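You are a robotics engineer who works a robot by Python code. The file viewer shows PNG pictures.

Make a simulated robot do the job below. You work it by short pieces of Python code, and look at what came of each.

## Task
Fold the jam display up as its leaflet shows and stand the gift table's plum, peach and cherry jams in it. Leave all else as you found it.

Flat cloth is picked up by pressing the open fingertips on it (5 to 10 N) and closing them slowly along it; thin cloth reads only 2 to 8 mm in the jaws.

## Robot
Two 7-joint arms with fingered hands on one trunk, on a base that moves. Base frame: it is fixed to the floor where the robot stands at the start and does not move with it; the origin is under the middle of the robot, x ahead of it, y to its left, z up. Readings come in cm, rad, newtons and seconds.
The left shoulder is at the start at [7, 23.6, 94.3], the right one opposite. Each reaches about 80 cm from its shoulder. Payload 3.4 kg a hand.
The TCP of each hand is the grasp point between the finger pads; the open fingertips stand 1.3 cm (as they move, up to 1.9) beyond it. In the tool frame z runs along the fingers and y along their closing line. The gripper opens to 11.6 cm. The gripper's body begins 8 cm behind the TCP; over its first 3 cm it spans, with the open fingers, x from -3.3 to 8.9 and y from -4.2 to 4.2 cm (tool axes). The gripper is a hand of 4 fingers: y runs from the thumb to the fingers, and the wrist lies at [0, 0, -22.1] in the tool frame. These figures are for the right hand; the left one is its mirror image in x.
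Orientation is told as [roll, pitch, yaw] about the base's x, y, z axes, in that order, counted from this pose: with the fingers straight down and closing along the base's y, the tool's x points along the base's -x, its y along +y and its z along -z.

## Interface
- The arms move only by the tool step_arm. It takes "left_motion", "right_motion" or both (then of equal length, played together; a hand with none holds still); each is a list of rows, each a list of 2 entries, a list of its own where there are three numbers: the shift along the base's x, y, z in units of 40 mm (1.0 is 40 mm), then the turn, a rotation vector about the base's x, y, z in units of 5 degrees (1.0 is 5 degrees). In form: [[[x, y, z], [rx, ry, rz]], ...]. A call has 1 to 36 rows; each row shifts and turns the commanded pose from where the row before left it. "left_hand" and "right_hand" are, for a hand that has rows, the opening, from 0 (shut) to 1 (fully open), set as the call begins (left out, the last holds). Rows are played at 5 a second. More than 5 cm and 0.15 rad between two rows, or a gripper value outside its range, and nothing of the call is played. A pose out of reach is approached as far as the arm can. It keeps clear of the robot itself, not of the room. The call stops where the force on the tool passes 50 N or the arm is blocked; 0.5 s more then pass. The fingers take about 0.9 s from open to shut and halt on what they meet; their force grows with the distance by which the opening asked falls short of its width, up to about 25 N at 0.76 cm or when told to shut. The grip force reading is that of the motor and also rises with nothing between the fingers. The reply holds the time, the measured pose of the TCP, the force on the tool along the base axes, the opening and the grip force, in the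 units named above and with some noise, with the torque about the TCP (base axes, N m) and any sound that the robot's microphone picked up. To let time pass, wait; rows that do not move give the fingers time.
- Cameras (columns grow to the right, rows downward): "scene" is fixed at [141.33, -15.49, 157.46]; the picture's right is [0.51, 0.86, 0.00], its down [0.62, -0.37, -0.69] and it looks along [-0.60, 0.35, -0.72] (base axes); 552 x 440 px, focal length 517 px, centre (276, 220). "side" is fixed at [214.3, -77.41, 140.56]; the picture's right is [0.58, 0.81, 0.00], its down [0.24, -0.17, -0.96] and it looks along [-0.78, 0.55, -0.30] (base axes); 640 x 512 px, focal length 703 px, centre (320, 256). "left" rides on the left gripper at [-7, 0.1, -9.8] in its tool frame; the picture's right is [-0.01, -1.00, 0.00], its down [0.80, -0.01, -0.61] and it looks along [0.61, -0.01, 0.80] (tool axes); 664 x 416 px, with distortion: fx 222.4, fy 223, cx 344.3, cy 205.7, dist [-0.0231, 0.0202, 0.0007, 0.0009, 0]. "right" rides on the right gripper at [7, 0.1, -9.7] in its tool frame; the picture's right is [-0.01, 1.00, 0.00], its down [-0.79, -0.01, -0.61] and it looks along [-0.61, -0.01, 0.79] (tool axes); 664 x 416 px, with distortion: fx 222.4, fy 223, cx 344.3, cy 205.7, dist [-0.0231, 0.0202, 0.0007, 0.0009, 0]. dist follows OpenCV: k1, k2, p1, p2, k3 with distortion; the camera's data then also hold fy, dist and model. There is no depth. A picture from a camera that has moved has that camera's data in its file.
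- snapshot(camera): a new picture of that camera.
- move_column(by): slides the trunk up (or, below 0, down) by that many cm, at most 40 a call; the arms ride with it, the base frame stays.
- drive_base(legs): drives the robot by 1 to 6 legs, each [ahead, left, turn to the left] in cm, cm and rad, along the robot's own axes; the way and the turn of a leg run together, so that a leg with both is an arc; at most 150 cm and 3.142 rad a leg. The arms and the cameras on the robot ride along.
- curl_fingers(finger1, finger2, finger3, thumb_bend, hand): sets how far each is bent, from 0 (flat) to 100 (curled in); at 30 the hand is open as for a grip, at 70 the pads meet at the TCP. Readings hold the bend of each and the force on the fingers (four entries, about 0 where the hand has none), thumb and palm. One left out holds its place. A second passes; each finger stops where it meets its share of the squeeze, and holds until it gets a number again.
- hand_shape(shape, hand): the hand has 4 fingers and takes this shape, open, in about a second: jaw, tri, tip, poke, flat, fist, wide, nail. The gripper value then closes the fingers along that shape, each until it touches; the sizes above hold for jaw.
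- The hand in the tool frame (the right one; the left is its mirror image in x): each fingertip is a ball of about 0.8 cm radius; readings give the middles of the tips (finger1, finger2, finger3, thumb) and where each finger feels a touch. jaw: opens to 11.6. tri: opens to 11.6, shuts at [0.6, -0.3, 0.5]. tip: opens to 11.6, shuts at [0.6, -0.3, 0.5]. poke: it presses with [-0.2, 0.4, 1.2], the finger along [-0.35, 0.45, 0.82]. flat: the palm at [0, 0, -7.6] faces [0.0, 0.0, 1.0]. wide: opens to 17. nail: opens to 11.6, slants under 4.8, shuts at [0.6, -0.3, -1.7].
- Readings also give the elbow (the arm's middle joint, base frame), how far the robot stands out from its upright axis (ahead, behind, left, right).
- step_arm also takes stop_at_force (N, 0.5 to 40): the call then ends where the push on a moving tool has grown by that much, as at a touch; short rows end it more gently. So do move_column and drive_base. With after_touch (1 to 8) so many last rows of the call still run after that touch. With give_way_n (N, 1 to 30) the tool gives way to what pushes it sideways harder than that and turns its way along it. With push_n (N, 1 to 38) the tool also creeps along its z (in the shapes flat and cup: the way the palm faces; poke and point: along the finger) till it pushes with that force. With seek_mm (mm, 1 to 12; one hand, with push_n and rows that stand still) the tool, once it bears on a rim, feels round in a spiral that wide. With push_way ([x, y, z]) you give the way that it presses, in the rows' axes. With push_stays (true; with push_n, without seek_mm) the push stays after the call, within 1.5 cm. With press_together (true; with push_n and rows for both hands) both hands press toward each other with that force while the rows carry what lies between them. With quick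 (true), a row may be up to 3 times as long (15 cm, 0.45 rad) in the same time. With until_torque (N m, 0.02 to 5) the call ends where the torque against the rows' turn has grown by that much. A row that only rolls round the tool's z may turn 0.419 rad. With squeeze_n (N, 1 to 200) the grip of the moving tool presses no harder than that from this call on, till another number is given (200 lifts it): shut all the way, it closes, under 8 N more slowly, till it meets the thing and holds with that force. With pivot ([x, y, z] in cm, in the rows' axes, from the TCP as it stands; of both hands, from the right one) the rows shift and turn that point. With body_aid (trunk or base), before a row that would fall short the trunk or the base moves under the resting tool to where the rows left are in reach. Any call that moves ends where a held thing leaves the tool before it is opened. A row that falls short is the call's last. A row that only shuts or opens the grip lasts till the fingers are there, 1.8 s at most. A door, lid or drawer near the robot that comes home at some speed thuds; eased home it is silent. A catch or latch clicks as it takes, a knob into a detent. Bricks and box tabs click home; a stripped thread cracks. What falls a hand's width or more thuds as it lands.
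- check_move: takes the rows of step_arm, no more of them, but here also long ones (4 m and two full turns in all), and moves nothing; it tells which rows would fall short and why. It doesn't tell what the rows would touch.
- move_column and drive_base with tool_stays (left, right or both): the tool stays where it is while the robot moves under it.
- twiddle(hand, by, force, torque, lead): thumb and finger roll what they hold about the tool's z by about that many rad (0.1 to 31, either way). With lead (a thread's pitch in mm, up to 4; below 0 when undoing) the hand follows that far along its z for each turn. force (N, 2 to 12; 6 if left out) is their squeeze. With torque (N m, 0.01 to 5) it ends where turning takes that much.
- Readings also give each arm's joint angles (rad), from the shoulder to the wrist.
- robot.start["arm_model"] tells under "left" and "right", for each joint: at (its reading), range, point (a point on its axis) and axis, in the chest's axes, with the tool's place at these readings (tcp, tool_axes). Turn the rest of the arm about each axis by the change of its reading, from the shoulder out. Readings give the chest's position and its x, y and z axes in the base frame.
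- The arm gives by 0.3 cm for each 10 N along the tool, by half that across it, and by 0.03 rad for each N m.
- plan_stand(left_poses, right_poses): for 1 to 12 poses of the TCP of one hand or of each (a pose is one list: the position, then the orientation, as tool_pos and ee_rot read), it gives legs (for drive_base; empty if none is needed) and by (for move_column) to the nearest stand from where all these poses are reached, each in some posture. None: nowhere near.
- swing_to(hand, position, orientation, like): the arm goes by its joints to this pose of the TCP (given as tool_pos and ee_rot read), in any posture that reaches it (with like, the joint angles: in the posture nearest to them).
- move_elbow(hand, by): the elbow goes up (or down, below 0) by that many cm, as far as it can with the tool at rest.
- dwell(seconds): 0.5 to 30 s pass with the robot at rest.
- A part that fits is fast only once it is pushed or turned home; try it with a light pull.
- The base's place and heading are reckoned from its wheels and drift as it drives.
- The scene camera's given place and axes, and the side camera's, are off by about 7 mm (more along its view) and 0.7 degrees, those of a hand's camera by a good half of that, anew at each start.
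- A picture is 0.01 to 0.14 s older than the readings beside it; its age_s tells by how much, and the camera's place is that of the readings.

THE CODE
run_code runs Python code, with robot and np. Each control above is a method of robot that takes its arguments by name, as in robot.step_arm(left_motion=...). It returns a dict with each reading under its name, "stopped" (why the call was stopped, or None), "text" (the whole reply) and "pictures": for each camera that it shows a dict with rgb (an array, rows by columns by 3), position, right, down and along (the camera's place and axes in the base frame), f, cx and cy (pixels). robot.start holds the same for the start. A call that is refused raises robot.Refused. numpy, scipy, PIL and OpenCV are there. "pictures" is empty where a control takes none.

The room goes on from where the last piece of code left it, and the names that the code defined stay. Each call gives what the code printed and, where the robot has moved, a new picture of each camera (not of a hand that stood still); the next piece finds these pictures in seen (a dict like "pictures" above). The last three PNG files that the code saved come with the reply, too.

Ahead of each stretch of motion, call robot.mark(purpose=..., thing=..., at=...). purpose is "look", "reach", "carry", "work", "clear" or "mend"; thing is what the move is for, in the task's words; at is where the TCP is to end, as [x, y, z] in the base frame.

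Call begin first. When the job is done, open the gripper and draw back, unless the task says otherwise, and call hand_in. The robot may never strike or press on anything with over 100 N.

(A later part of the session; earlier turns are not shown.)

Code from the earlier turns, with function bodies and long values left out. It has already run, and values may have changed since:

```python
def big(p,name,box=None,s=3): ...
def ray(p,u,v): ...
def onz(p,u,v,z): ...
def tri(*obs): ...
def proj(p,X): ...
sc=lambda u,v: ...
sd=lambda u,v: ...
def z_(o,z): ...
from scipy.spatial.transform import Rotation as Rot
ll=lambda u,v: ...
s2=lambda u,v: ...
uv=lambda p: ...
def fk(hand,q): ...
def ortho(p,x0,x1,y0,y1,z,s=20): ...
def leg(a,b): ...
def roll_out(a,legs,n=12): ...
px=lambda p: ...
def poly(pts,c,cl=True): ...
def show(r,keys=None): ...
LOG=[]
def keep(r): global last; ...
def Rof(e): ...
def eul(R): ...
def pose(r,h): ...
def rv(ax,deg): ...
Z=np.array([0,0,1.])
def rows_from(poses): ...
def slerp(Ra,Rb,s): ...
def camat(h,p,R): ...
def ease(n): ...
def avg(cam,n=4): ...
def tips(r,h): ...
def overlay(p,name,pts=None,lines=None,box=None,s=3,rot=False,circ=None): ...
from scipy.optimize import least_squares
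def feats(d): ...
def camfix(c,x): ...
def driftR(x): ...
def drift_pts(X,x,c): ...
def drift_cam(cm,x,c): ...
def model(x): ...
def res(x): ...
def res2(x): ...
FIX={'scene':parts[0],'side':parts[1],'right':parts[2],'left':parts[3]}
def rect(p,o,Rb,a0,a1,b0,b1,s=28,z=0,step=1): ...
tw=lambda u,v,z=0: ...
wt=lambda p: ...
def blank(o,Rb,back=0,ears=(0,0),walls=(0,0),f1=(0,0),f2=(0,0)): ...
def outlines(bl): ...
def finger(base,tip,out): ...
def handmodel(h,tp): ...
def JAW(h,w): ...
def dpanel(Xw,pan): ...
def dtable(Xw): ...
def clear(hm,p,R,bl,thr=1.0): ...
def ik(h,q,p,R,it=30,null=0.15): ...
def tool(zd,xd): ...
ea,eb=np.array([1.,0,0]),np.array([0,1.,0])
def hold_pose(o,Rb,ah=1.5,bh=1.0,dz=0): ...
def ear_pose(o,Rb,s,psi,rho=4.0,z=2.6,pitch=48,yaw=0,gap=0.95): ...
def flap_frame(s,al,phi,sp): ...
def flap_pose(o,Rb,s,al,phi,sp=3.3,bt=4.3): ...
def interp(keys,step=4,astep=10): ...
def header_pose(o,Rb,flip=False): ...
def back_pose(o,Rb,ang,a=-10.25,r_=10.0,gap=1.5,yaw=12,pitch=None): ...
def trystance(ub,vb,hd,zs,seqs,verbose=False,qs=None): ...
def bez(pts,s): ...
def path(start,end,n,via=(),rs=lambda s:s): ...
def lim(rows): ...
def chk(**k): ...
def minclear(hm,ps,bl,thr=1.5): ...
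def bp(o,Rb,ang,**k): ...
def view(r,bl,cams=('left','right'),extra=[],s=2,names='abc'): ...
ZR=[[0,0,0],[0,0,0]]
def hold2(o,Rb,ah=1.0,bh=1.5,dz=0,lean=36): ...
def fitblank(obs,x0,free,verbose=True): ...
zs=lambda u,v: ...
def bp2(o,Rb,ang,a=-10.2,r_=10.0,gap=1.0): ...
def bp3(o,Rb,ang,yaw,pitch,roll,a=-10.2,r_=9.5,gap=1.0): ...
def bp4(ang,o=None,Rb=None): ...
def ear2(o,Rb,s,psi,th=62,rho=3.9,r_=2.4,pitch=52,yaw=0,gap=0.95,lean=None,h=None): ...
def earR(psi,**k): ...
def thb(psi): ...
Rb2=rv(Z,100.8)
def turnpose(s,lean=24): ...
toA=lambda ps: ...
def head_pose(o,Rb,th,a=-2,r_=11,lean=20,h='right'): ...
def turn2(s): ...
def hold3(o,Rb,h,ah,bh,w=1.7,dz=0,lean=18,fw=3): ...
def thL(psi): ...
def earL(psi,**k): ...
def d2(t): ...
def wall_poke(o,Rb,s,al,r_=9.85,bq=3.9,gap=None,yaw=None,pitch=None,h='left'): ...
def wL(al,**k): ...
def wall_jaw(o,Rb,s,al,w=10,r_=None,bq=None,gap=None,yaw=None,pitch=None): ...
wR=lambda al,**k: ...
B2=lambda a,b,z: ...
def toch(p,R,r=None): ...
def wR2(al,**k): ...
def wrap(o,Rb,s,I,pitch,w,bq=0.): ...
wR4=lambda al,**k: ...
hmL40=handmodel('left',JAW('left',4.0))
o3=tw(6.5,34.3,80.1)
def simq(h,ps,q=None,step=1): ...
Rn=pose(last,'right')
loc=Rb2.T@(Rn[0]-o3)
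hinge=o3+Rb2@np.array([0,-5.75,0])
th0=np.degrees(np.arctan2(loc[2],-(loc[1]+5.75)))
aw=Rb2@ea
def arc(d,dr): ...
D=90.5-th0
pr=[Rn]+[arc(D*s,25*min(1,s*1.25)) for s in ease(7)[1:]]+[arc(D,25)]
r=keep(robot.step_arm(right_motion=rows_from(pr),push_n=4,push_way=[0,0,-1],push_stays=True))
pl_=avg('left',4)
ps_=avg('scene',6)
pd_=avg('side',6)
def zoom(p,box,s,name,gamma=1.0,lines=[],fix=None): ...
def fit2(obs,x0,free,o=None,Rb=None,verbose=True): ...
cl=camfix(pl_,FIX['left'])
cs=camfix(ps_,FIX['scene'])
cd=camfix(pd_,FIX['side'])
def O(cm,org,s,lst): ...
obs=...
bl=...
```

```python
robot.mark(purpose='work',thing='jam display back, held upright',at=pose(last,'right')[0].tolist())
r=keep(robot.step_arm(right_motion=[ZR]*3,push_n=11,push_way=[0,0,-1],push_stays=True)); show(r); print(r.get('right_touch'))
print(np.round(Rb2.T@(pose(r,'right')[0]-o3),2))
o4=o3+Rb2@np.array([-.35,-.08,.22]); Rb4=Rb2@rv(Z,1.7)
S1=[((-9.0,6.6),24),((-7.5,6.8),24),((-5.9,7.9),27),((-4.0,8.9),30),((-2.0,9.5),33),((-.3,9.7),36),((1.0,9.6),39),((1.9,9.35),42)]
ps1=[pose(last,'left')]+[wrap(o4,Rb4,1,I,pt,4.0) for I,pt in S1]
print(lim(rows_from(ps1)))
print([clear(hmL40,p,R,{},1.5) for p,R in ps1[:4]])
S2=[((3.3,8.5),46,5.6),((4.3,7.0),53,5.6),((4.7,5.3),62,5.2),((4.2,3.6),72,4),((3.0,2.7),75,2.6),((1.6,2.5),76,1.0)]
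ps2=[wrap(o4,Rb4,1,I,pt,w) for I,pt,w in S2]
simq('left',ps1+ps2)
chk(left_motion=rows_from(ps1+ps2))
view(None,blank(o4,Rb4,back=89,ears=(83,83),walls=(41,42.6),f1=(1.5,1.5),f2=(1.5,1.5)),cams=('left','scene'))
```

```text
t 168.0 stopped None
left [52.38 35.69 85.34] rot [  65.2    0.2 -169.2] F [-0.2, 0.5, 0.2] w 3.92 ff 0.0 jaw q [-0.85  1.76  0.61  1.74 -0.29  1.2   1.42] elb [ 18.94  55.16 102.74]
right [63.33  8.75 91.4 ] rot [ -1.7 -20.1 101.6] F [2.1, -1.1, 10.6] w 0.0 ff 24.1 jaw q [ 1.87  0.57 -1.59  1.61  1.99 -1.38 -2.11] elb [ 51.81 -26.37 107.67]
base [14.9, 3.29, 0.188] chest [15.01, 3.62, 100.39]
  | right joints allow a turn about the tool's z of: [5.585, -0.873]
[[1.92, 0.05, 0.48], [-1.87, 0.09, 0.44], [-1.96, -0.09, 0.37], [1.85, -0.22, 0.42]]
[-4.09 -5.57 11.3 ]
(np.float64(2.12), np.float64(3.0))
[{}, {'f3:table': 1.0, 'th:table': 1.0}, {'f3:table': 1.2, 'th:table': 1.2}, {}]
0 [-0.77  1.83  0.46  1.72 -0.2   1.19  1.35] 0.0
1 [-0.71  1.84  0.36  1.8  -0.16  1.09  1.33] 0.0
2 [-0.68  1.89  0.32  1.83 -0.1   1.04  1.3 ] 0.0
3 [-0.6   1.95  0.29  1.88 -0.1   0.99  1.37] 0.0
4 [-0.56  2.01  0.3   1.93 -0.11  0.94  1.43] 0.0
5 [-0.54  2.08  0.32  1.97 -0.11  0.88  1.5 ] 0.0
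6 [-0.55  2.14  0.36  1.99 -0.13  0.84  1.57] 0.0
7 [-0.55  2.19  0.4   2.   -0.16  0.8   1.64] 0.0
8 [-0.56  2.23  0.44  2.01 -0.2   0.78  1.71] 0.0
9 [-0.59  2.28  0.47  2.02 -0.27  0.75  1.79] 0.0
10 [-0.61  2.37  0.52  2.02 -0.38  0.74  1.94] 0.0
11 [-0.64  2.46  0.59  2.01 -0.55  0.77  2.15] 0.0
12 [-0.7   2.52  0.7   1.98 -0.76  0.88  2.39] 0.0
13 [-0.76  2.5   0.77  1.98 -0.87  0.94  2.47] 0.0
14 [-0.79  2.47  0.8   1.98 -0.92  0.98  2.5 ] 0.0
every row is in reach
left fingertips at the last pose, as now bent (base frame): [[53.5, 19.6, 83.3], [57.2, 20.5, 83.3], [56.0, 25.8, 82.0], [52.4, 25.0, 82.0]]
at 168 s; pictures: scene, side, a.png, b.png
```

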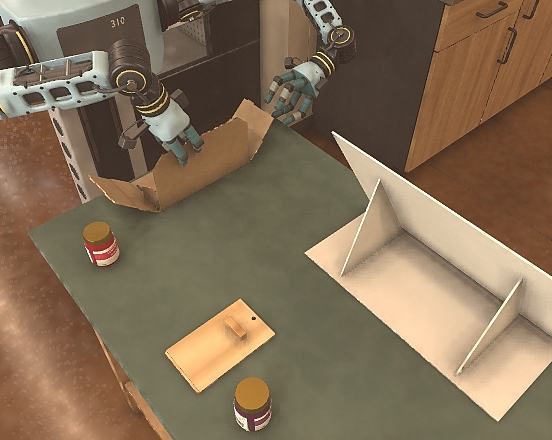

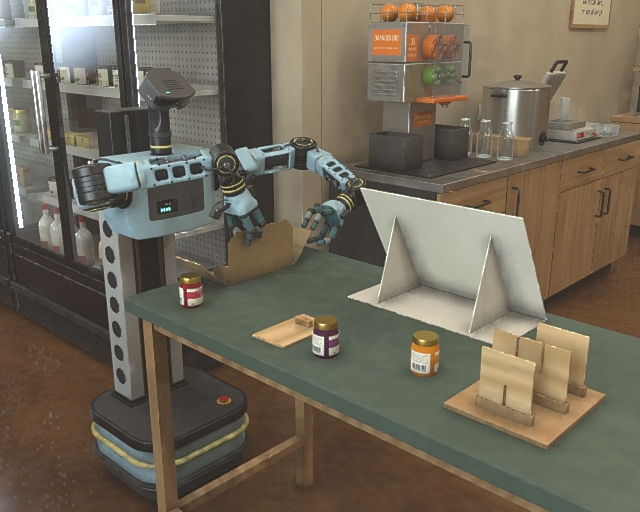

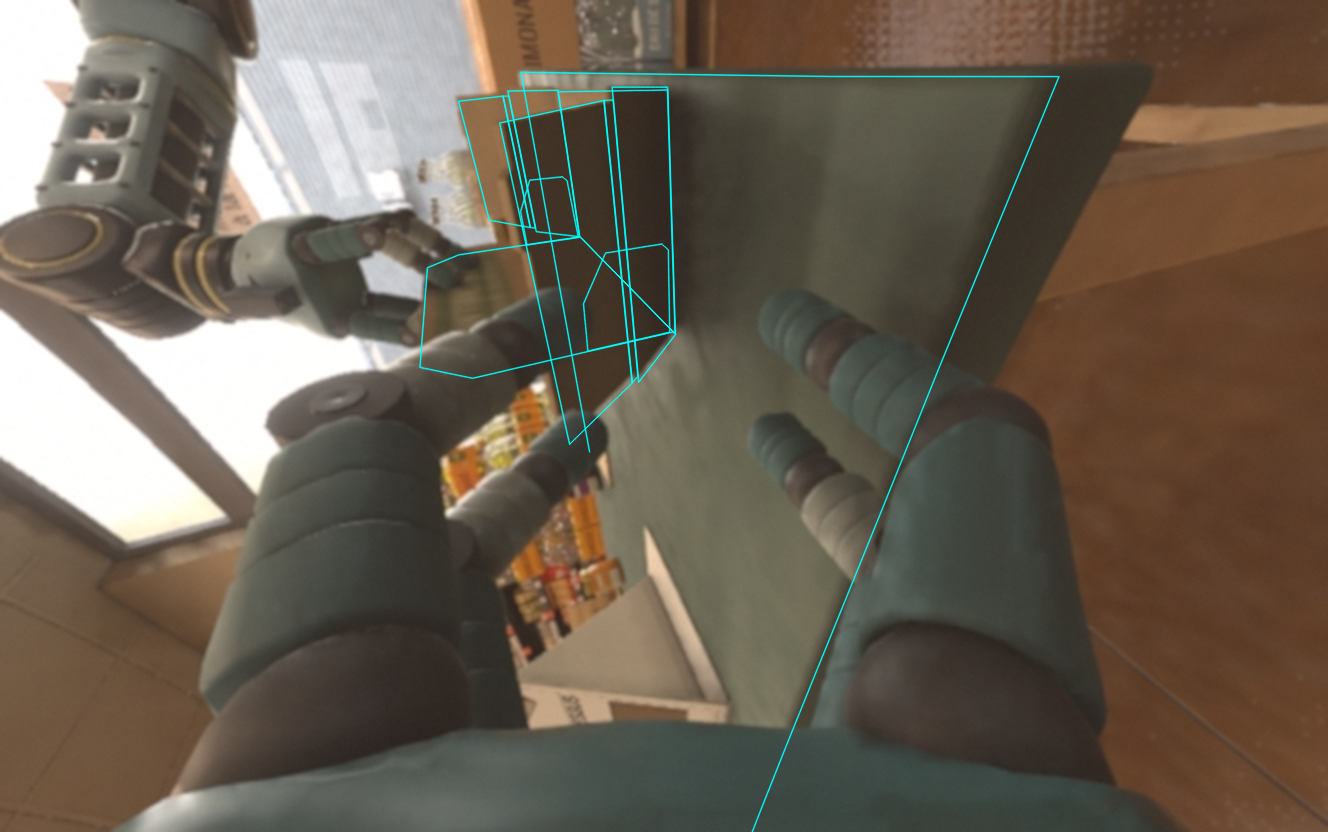

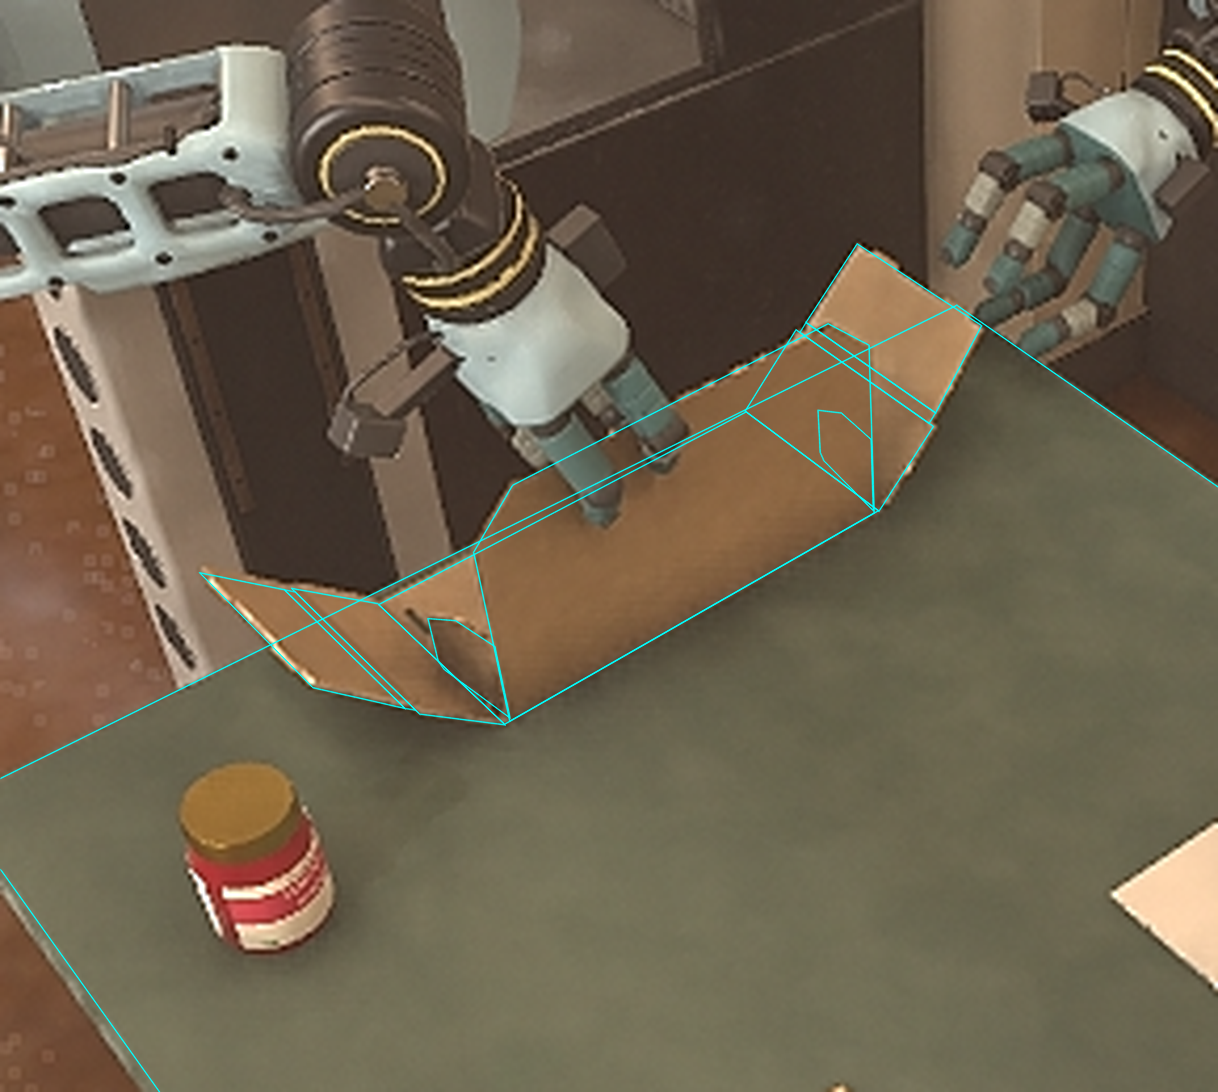

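```python
robot.mark(purpose='work',thing='jam display left wall flap',at=ps1[-1][0].tolist())
r=keep(robot.step_arm(left_motion=rows_from(ps1))); show(r); print(r.get('left_touch'),r.get('right_touch'))
print(np.round(Rb4.T@(pose(r,'left')[0]-ps1[-1][0]),2), np.round(Rb2.T@(pose(r,'right')[0]-o3),2))
view(r,blank(o4,Rb4,back=89,ears=(83,90),walls=(41,91),f1=(1.5,22),f2=(1.5,18)),cams=('left','scene','right'))
```

```text
t 170.2 stopped None
left [54.54 23.62 88.31] rot [  47.9   -0.1 -167.7] F [1.0, 1.8, 0.5] w 3.92 ff 0.1 jaw q [-0.68  2.08  0.63  2.03 -0.45  0.83  1.92] elb [ 24.56  52.65 110.45]
right [63.35  8.76 91.4 ] rot [ -1.5 -20.1 101.6] F [0.7, -0.4, 10.9] w 0.0 ff 23.8 jaw q [ 1.87  0.57 -1.59  1.61  1.98 -1.38 -2.11] elb [ 51.5  -26.45 107.51]
base [14.9, 3.3, 0.188] chest [15.12, 3.46, 100.39]
  | left joints allow a turn about the tool's z of: [5.061, -1.745]
[[-2.2, 2.87, 1.27], [1.36, 2.94, 1.4], None, None] [[1.97, 0.14, 0.52], [-1.78, 0.17, 0.42], [-1.83, -0.12, 0.39], [1.75, -0.23, 0.39]]
[-0.07 -0.01  0.03] [-4.08 -5.59 11.3 ]
at 170 s; pictures: scene, left, side, a.png, b.png, c.png
```

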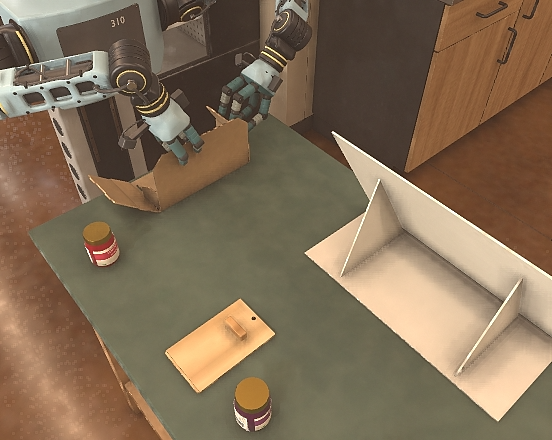

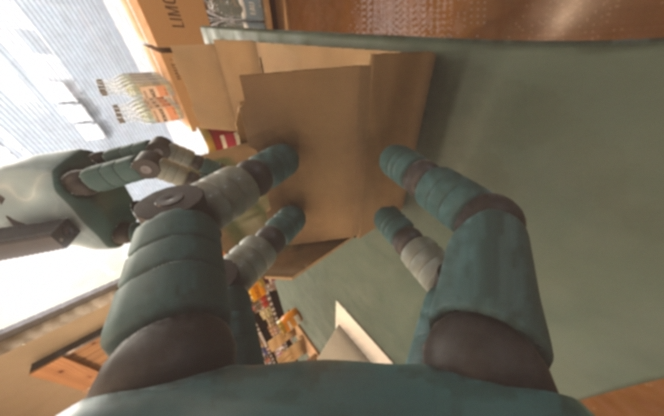

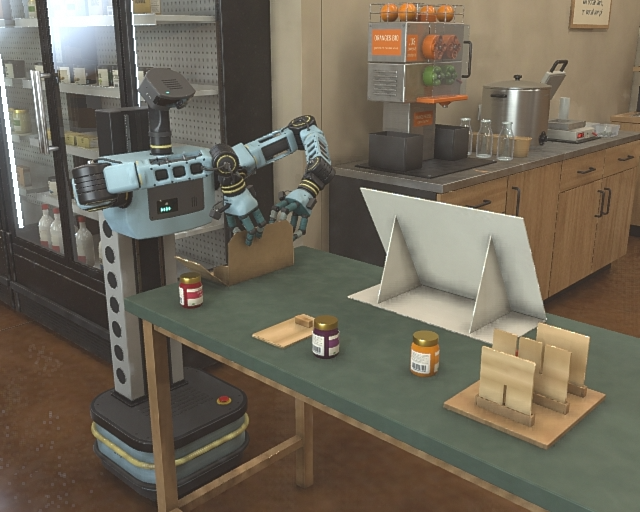

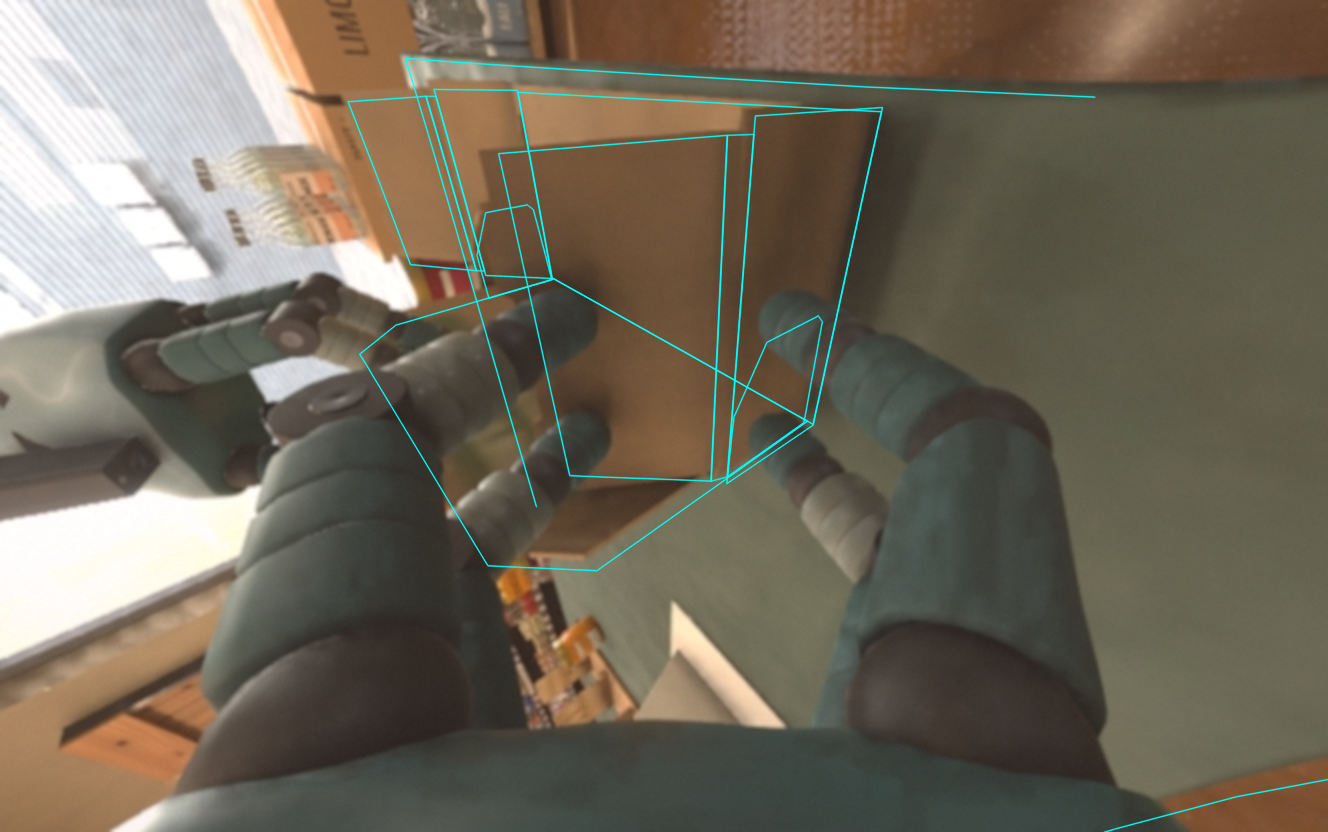

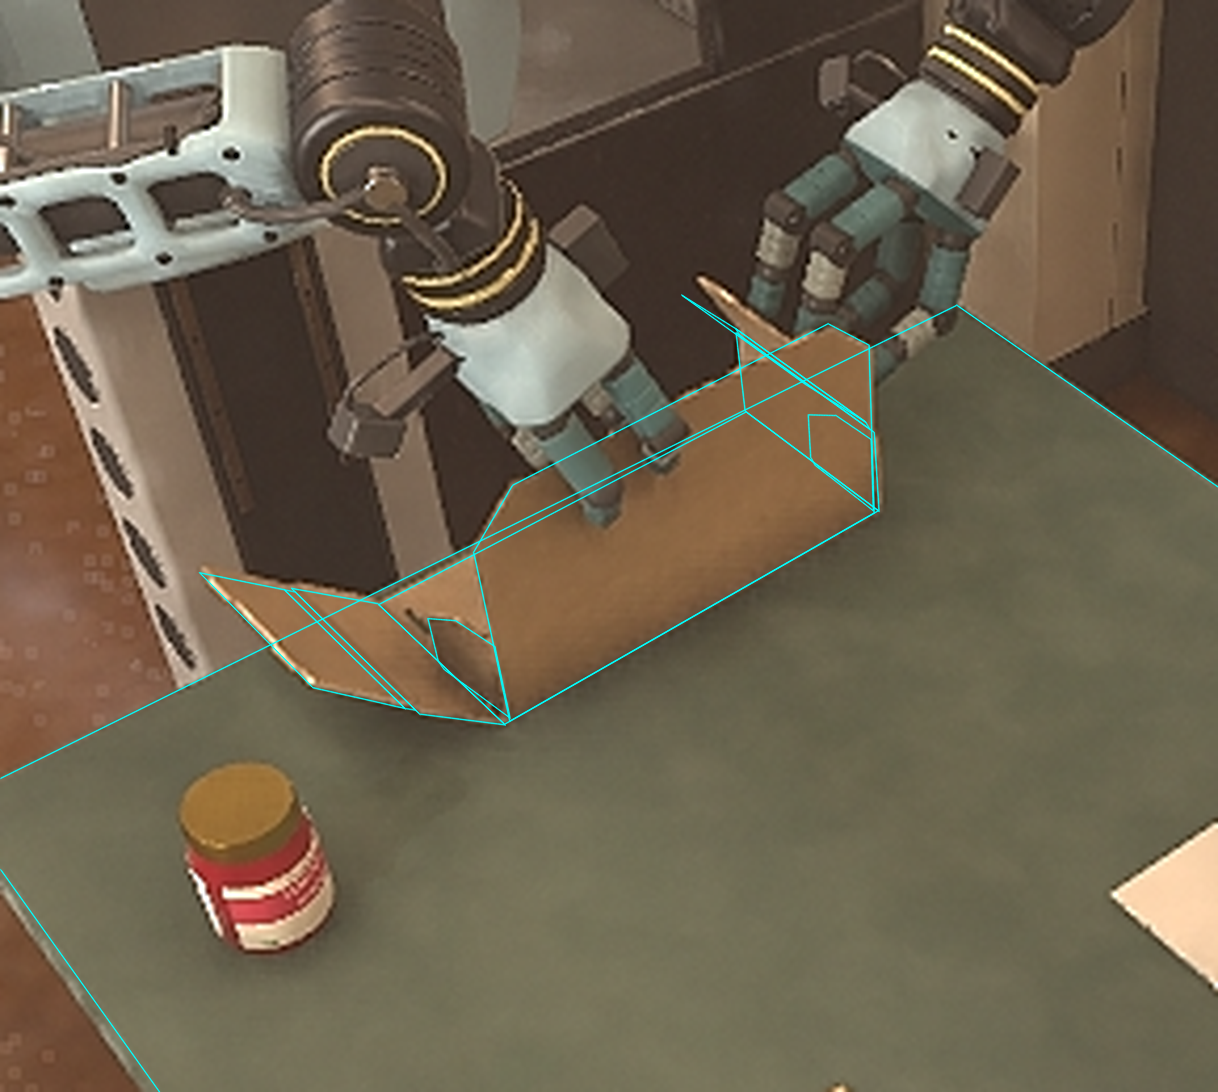

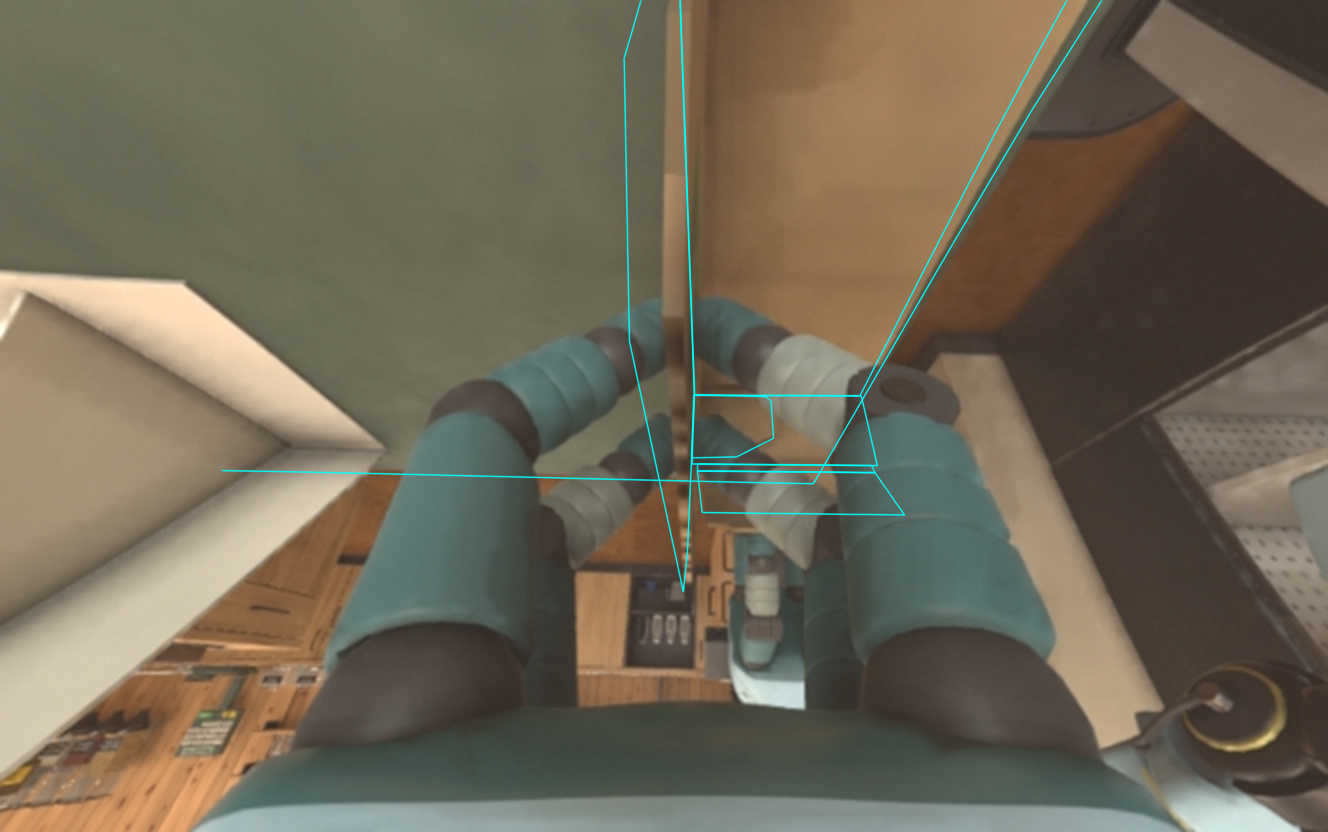

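```python
def hc(X,o,Rb,s):
    l=(np.atleast_2d(X)-o)@Rb; return np.round(np.c_[11.85-s*l[:,0],l[:,2],l[:,1]],2)
print(last['left_fingertips'], last['right_fingertips'])
print(hc(tips(last,'left'),o4,Rb4,1))
for rr_ in LOG[-14:]:
    print(rr_['left_width'],rr_['left_fingertips'][0],rr_['left_fingertips'][3],rr_['right_width'],rr_['right_fingertips'][0])
pl_=avg('left',4); ps_=avg('scene',5)
zoom(pl_,(210,30,460,290),4.5,'a.png',.6,fix='left')
zoom(ps_,(185,85,285,185),10,'b.png',.9,fix='scene')
```

```text
[[-1.89, 2.73, 0.42], [1.93, 2.68, 0.51], [1.82, -2.86, 0.45], [-1.84, -2.85, 0.47]] [[1.84, 0.61, 0.37], [-1.9, 0.5, 0.34], [-1.92, -0.72, 0.42], [1.74, -0.59, 0.38]]
[[ 1.46  9.74  1.89]
 [ 1.51  9.63 -1.93]
 [-2.25  5.56 -1.83]
 [-2.24  5.56  1.83]]
0.04 [-1.89, 1.26, -2.08] [-0.05, 0.12, 0.6] 1.74 [1.91, 1.69, 0.58]
0.04 [-1.89, 1.26, -2.08] [-0.17, 0.27, 0.63] 1.74 [1.91, 1.69, 0.58]
0.04 [-1.89, 1.26, -2.08] [-0.03, 0.0, 0.63] 1.74 [1.91, 1.69, 0.58]
11.41 [-1.84, 6.16, 0.48] [-1.67, -6.38, 0.63] 1.74 [1.91, 1.69, 0.58]
1.6 [-1.85, 1.23, 0.33] [-1.87, -1.39, 0.35] 10.0 [1.97, 5.66, 0.43]
1.65 [-1.87, 1.65, 0.48] [-1.76, -1.67, 0.47] 10.0 [1.97, 5.66, 0.43]
1.71 [-1.87, 1.48, 0.29] [-1.76, -1.67, 0.47] 10.0 [1.97, 5.66, 0.43]
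1.67 [-2.01, 1.65, 0.38] [-1.76, -1.67, 0.47] 10.01 [1.97, 5.66, 0.43]
1.68 [-1.89, 1.63, 0.51] [-1.76, -1.67, 0.47] 9.95 [1.97, 5.66, 0.43]
1.68 [-1.89, 1.63, 0.51] [-1.76, -1.67, 0.47] 4.47 [1.92, 3.15, 0.47]
3.92 [-1.96, 2.83, 0.51] [-1.84, -2.85, 0.47] 0.0 [1.94, 0.55, 0.55]
3.92 [-1.96, 2.83, 0.51] [-1.84, -2.85, 0.47] 0.0 [1.84, 0.61, 0.37]
3.92 [-1.96, 2.83, 0.51] [-1.84, -2.85, 0.47] 0.0 [1.84, 0.61, 0.37]
3.92 [-1.89, 2.73, 0.42] [-1.84, -2.85, 0.47] 0.0 [1.84, 0.61, 0.37]
at 170 s; pictures: a.png, b.png
```

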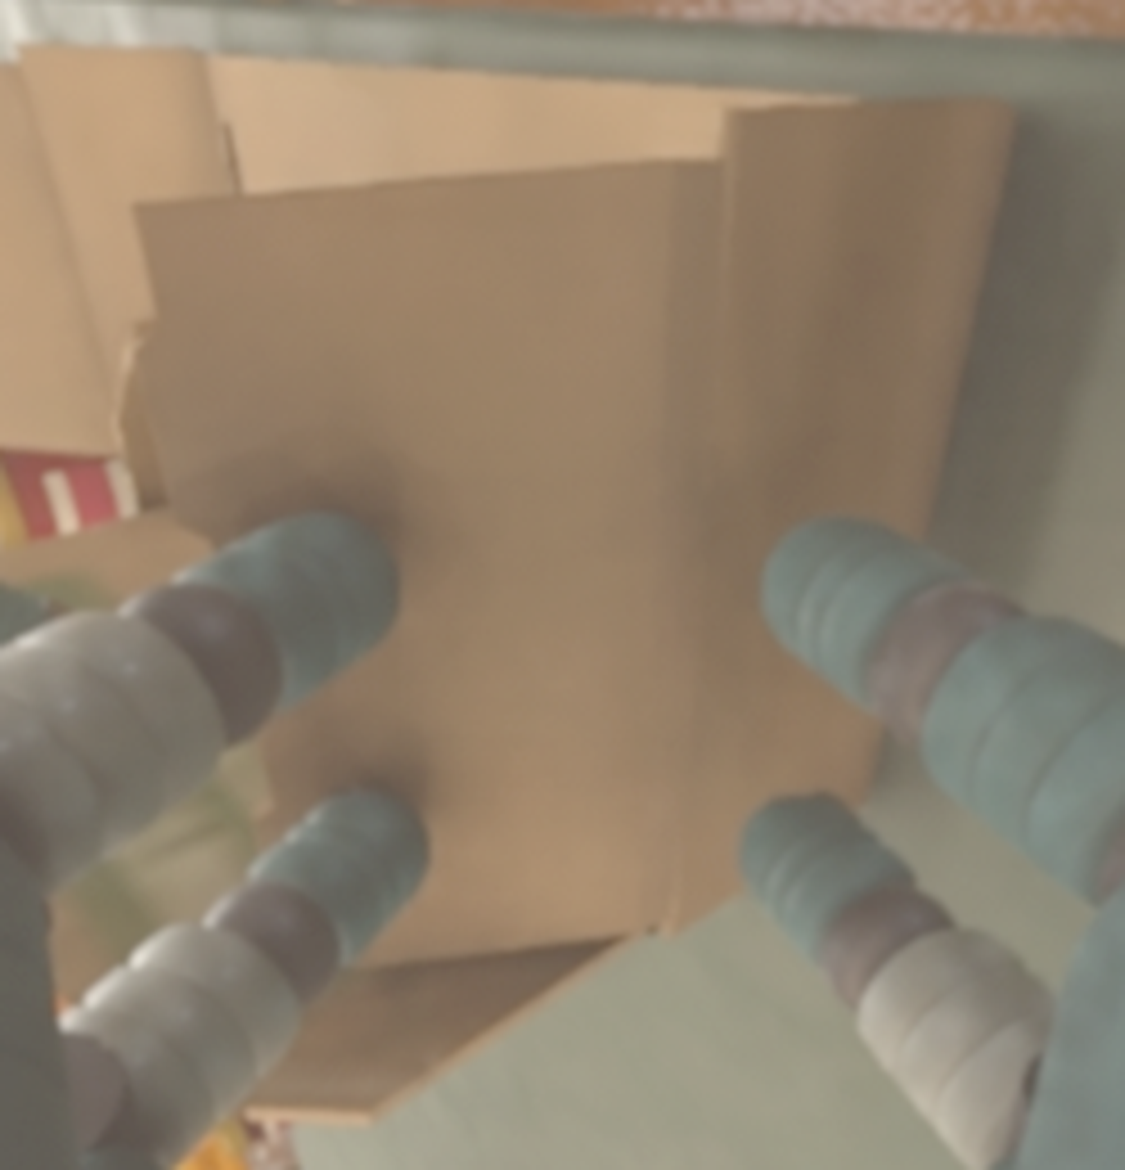

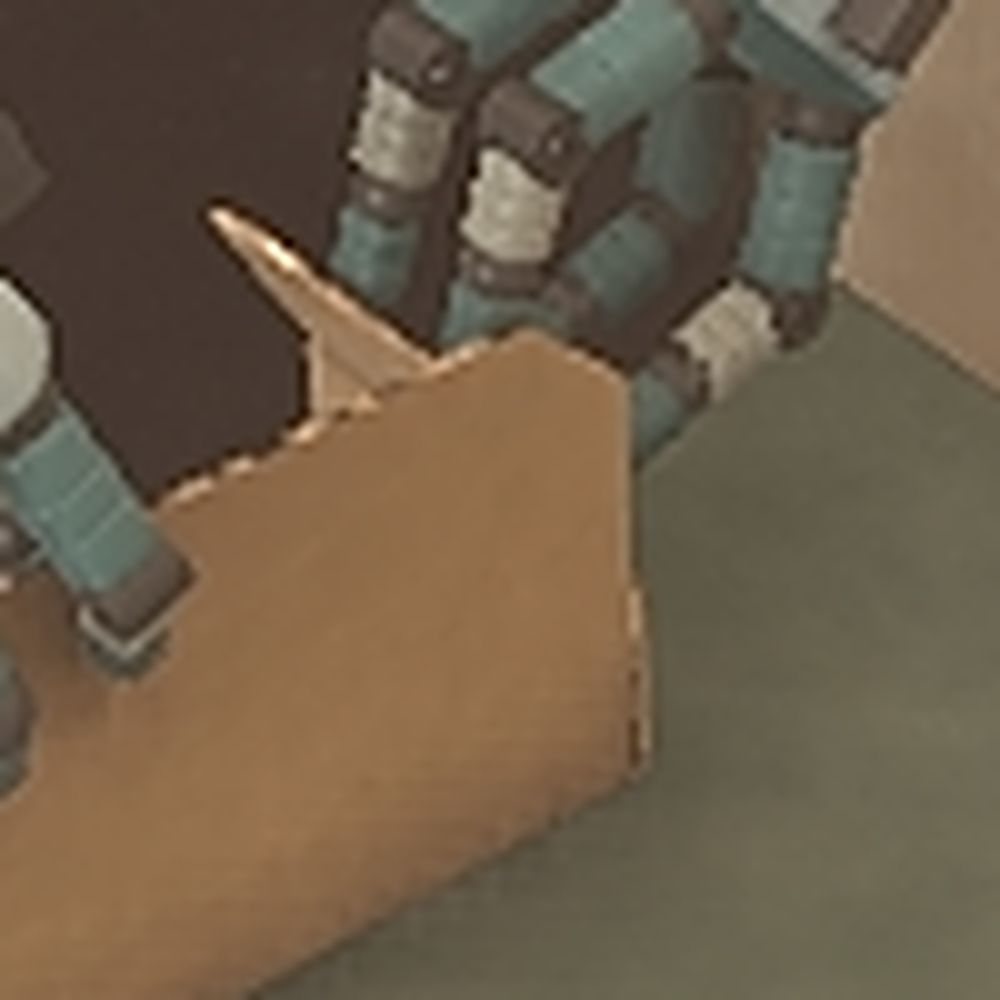

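```python
def JAW(h,w):
    sx=1 if h=='right' else -1; y=w/2+.8; z=.47
    return [[sx*1.9,y,z],[-sx*1.9,y,z],[-sx*1.9,-y,z],[sx*1.9,-y,z]]
cl=camfix(pl_,FIX['left']); cs=camfix(ps_,FIX['scene'])
obs=O(cl,(210,30),4.5,[('flap1',2,(135,205)),('flap1',3,(668,162)),('strip1',3,(725,160)),('wall1',2,(728,112)),('wall1',3,(1012,105)),('wall1',1,(672,932)),('wall1',0,(872,795)),('back',4,(372,1116)),('wall0',3,(205,55)),('wall0',2,(20,45))])
obs+=O(cs,(185,85),10,[('flap1',2,(212,210)),('wall1',2,(308,338)),('back',3,(530,332)),('back',4,(628,380)),('wall1',0,(648,770)),('wall1',1,(638,592))])
d,o5,Rb5,bl=fit2(obs,dict(back=88,ear0=83,ear1=90,wall0=41,wall1=92,f0=1.5,g0=1.5,f1=18,g1=15),['a','b','z','yaw','back','wall0','wall1','f1','g1'],o=o4,Rb=Rb4)
print(hc(tips(last,'left'),o5,Rb5,1))
fo,fR,_=bl['flap1']; print(np.round((tips(last,'left')-fo)@fR,2))
```

```text
{'back': 86.6, 'ear0': 83.0, 'ear1': 90.0, 'wall0': 40.69, 'wall1': 90.83, 'f0': 1.5, 'g0': 1.5, 'f1': 63.94, 'g1': -43.69, 'a': -0.24, 'b': 0.17, 'z': 0.11, 'yaw': -0.69} 
res cm [[0.1, 0.1], [0.0, -0.0], [0.1, 0.0], [0.1, 0.1], [0.1, -0.0], [0.0, 0.2], [-0.1, 0.4], [0.2, 0.6], [0.1, -0.1], [0.0, 0.1], [-0.1, -0.1], [-0.3, 0.0], [-0.1, 0.0], [-0.2, 0.1], [-0.4, -0.1], [-0.4, -0.3]]
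[[ 1.24  9.63  1.85]
 [ 1.24  9.53 -1.97]
 [-2.51  5.46 -1.83]
 [-2.46  5.45  1.83]]
[[ 3.94  1.85 -0.9 ]
 [ 3.85 -1.97 -0.86]
 [-1.3  -1.83 -2.9 ]
 [-1.29  1.83 -2.85]]
at 170 s; pictures: none, as the robot has not moved
```

```python
for ff in (12,15,18):
    d,o5,Rb5,bl=fit2(obs,dict(back=88,ear0=83,ear1=90,wall0=41,wall1=92,f0=1.5,g0=1.5,f1=ff,g1=15),['a','b','z','yaw','back','wall0','wall1','g1'],o=o4,Rb=Rb4)
    fo,fR,_=bl['flap1']; print(np.round((tips(last,'left')-fo)@fR,2)[:2].tolist())
zoom(pl_,(210,30,460,290),4.5,'a.png',.6,lines=outlines(bl),fix='left')
zoom(ps_,(75,85,285,225),6.5,'b.png',.9,lines=outlines(bl),fix='scene')
```

```text
{'back': 86.68, 'ear0': 83.0, 'ear1': 90.0, 'wall0': 41.1, 'wall1': 90.84, 'f0': 1.5, 'g0': 1.5, 'f1': 12.0, 'g1': 15.29, 'a': -0.24, 'b': 0.17, 'z': 0.09, 'yaw': -0.68} 
res cm [[-0.0, 0.1], [0.1, 0.0], [0.1, 0.0], [0.1, 0.1], [0.2, -0.0], [0.0, 0.2], [-0.1, 0.4], [0.2, 0.5], [0.1, -0.1], [0.0, 0.1], [-0.3, -0.1], [-0.3, 0.1], [-0.1, 0.0], [-0.2, 0.1], [-0.4, -0.0], [-0.4, -0.3]]
[[3.71, 1.84, -0.83], [3.63, -1.98, -0.78]]
{'back': 86.7, 'ear0': 83.0, 'ear1': 90.0, 'wall0': 41.14, 'wall1': 90.8, 'f0': 1.5, 'g0': 1.5, 'f1': 15.0, 'g1': 12.01, 'a': -0.24, 'b': 0.17, 'z': 0.09, 'yaw': -0.68} 
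res cm [[-0.0, 0.1], [0.1, 0.0], [0.1, 0.0], [0.1, 0.1], [0.2, -0.0], [0.0, 0.2], [-0.1, 0.4], [0.2, 0.5], [0.1, -0.1], [0.0, 0.1], [-0.3, -0.1], [-0.3, 0.1], [-0.1, 0.0], [-0.2, 0.1], [-0.4, -0.0], [-0.4, -0.3]]
[[3.71, 1.84, -0.84], [3.63, -1.98, -0.79]]
{'back': 86.71, 'ear0': 83.0, 'ear1': 90.0, 'wall0': 41.17, 'wall1': 90.77, 'f0': 1.5, 'g0': 1.5, 'f1': 18.0, 'g1': 8.69, 'a': -0.24, 'b': 0.17, 'z': 0.08, 'yaw': -0.68} 
res cm [[-0.0, 0.1], [0.1, 0.0], [0.1, 0.0], [0.1, 0.1], [0.2, -0.0], [0.0, 0.2], [-0.1, 0.4], [0.2, 0.5], [0.1, -0.1], [0.0, 0.1], [-0.3, -0.1], [-0.3, 0.1], [-0.1, 0.0], [-0.2, 0.1], [-0.4, -0.0], [-0.4, -0.3]]
[[3.72, 1.84, -0.84], [3.63, -1.98, -0.8]]
at 170 s; pictures: a.png, b.png
```

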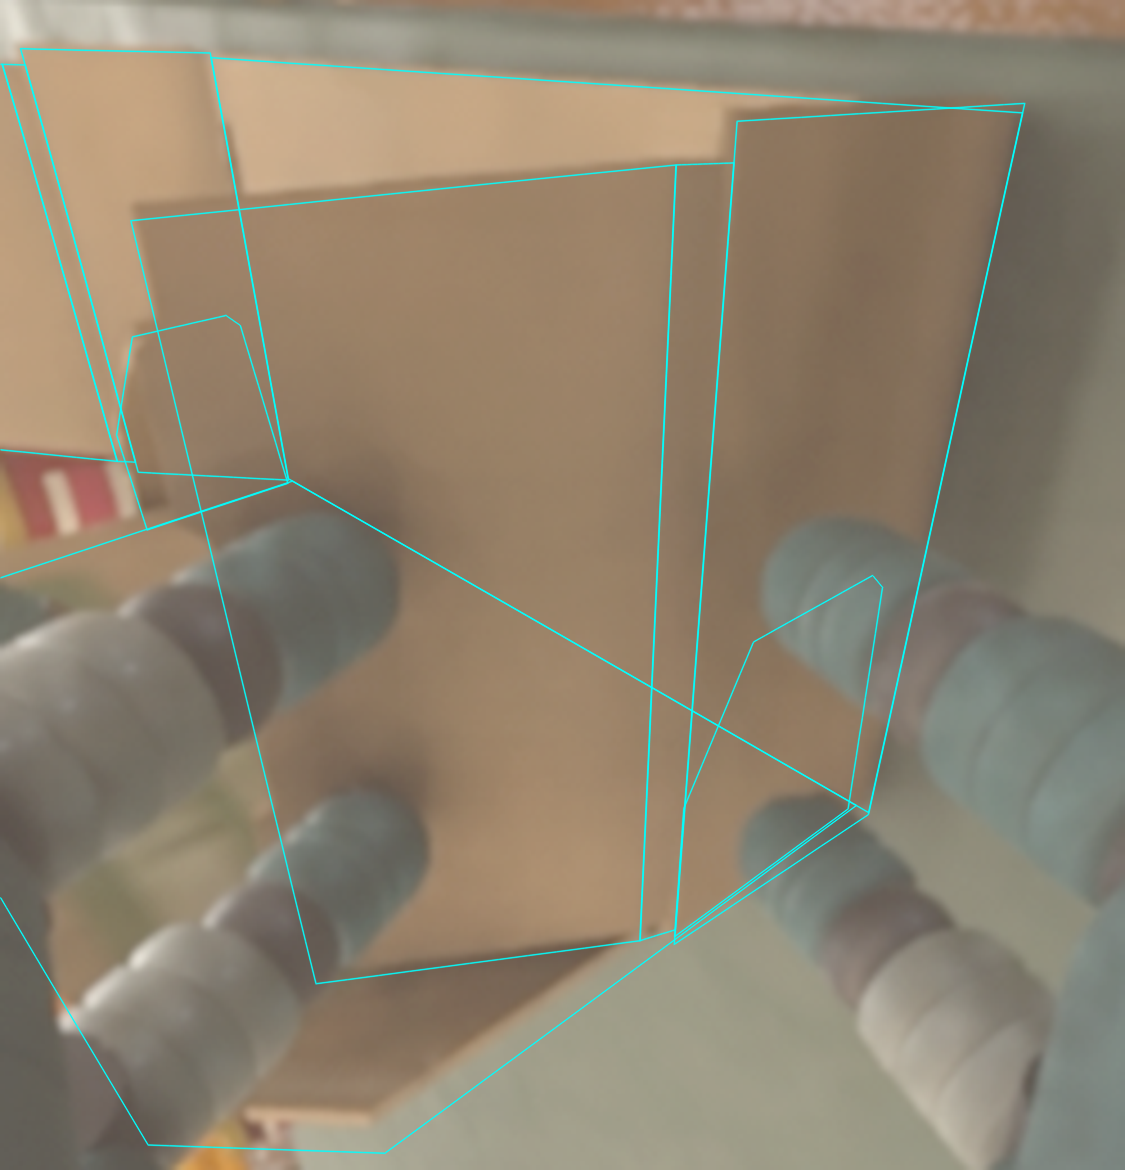

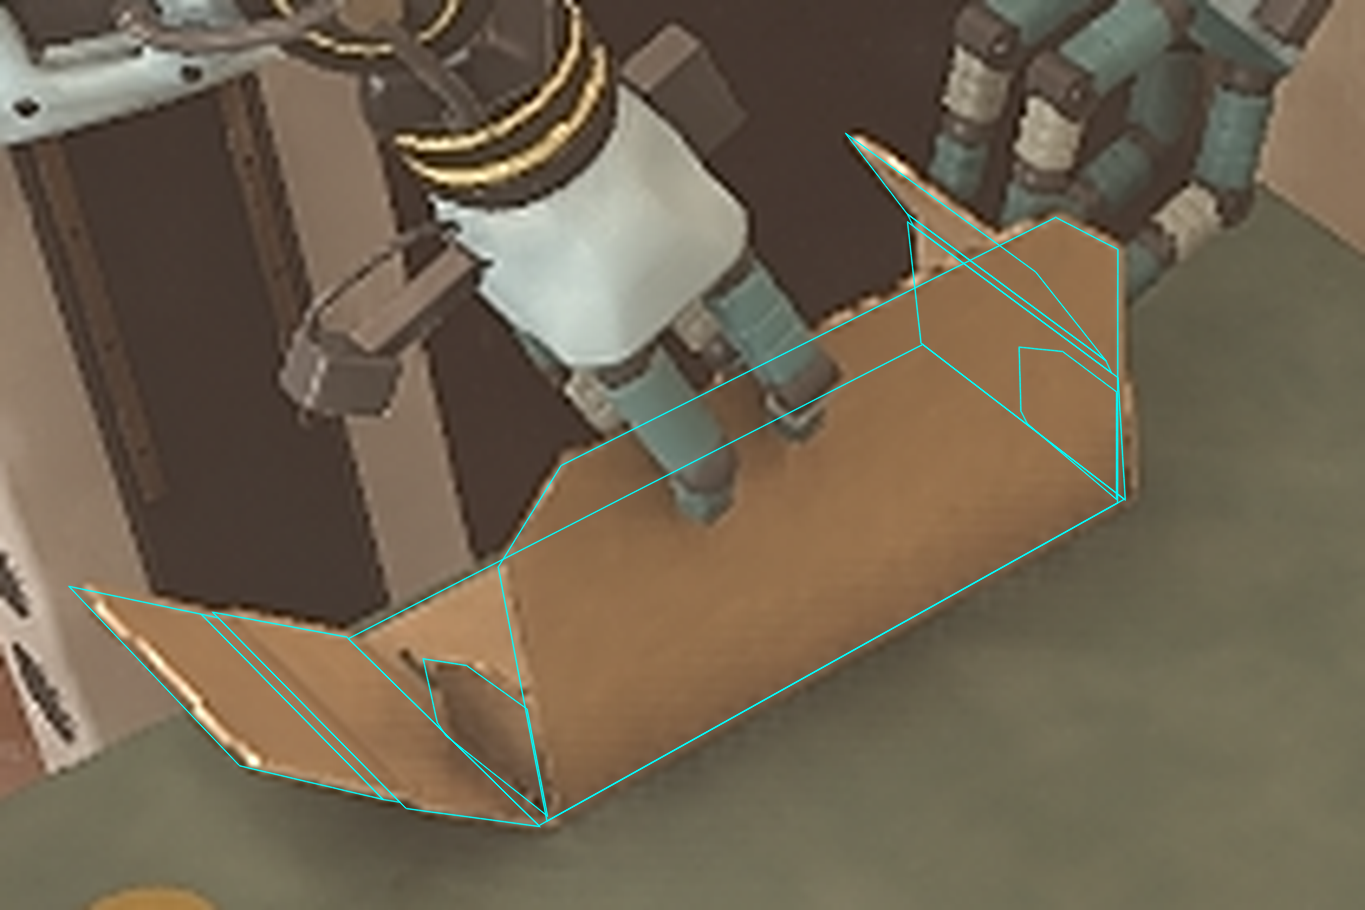

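```python
o5=o4+Rb4@np.array([-.22,.1,.08]); Rb5=Rb4@rv(Z,-.4)
print(hc(tips(last,'left'),o5,Rb5,1))
S2=[((2.2,8.95),46.5),((3.2,8.05),53),((3.9,6.9),60),((4.25,5.6),66.5),((4.32,4.7),70),((4.3,4.2),71.5)]
ps2=[pose(last,'left')]+[wrap(o5,Rb5,1,I,pt,3.95) for I,pt in S2]
for p,R in ps2: print(hc(np.array(JAW('left',3.95))@R.T+p,o5,Rb5,1)[[0,3]].tolist())
print(lim(rows_from(ps2)))
c=robot.check_move(left_motion=rows_from(ps2)); print(c['text'][:60])
if c['text'].startswith('every row'):
    robot.mark(purpose='work',thing='jam display left wall flap',at=ps2[-1][0].tolist())
    r=keep(robot.step_arm(left_motion=rows_from(ps2))); show(r); print(r.get('left_touch'),r.get('right_touch'))
    print(hc(tips(r,'left'),o5,Rb5,1))
    view(r,blank(o5,Rb5,back=89,ears=(83,90),walls=(41,89),f1=(1.5,95),f2=(1.5,25)),cams=('left','scene','right'))
```

```text
[[ 1.25  9.66  1.86]
 [ 1.27  9.55 -1.96]
 [-2.48  5.48 -1.83]
 [-2.45  5.48  1.83]]
[[1.32, 9.66, 1.87], [-2.4, 5.54, 1.89]]
[[2.2, 8.95, 1.9], [-1.83, 5.13, 1.9]]
[[3.2, 8.05, 1.9], [-1.23, 4.71, 1.9]]
[[3.9, 6.9, 1.9], [-0.91, 4.12, 1.9]]
[[4.25, 5.6, 1.9], [-0.84, 3.39, 1.9]]
[[4.32, 4.7, 1.9], [-0.9, 2.8, 1.9]]
[[4.3, 4.2, 1.9], [-0.96, 2.44, 1.9]]
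(np.float64(1.05), np.float64(7.0))
every row is in reach
left fingertips at the last pose, as n
t 172.0 stopped None
left [55.02 21.17 84.23] rot [  18.5    0.  -167.9] F [0.2, 0.7, 3.2] w 3.96 ff 0.1 jaw q [-0.67  2.53  0.69  2.   -0.73  0.86  2.38] elb [ 30.87  45.1  117.23]
right [63.33  8.75 91.39] rot [ -1.5 -20.1 101.6] F [1.6, 1.3, 10.7] w 0.0 ff 24.4 jaw q [ 1.87  0.57 -1.59  1.61  1.99 -1.38 -2.11] elb [ 51.46 -26.15 107.61]
base [14.9, 3.29, 0.188] chest [15.21, 3.6, 100.24]
  | left joints allow a turn about the tool's z of: [5.585, -0.524]
[[-1.9, 2.43, 1.0], [1.88, 2.35, 0.94], None, None] [[1.84, 0.03, 0.46], [-1.93, 0.13, 0.34], [-1.89, -0.13, 0.35], [1.78, -0.12, 0.35]]
[[ 4.37  4.23  1.96]
 [ 4.47  4.2  -1.88]
 [-0.97  2.5  -1.8 ]
 [-0.95  2.48  1.86]]
at 172 s; pictures: scene, left, side, a.png, b.png, c.png
```

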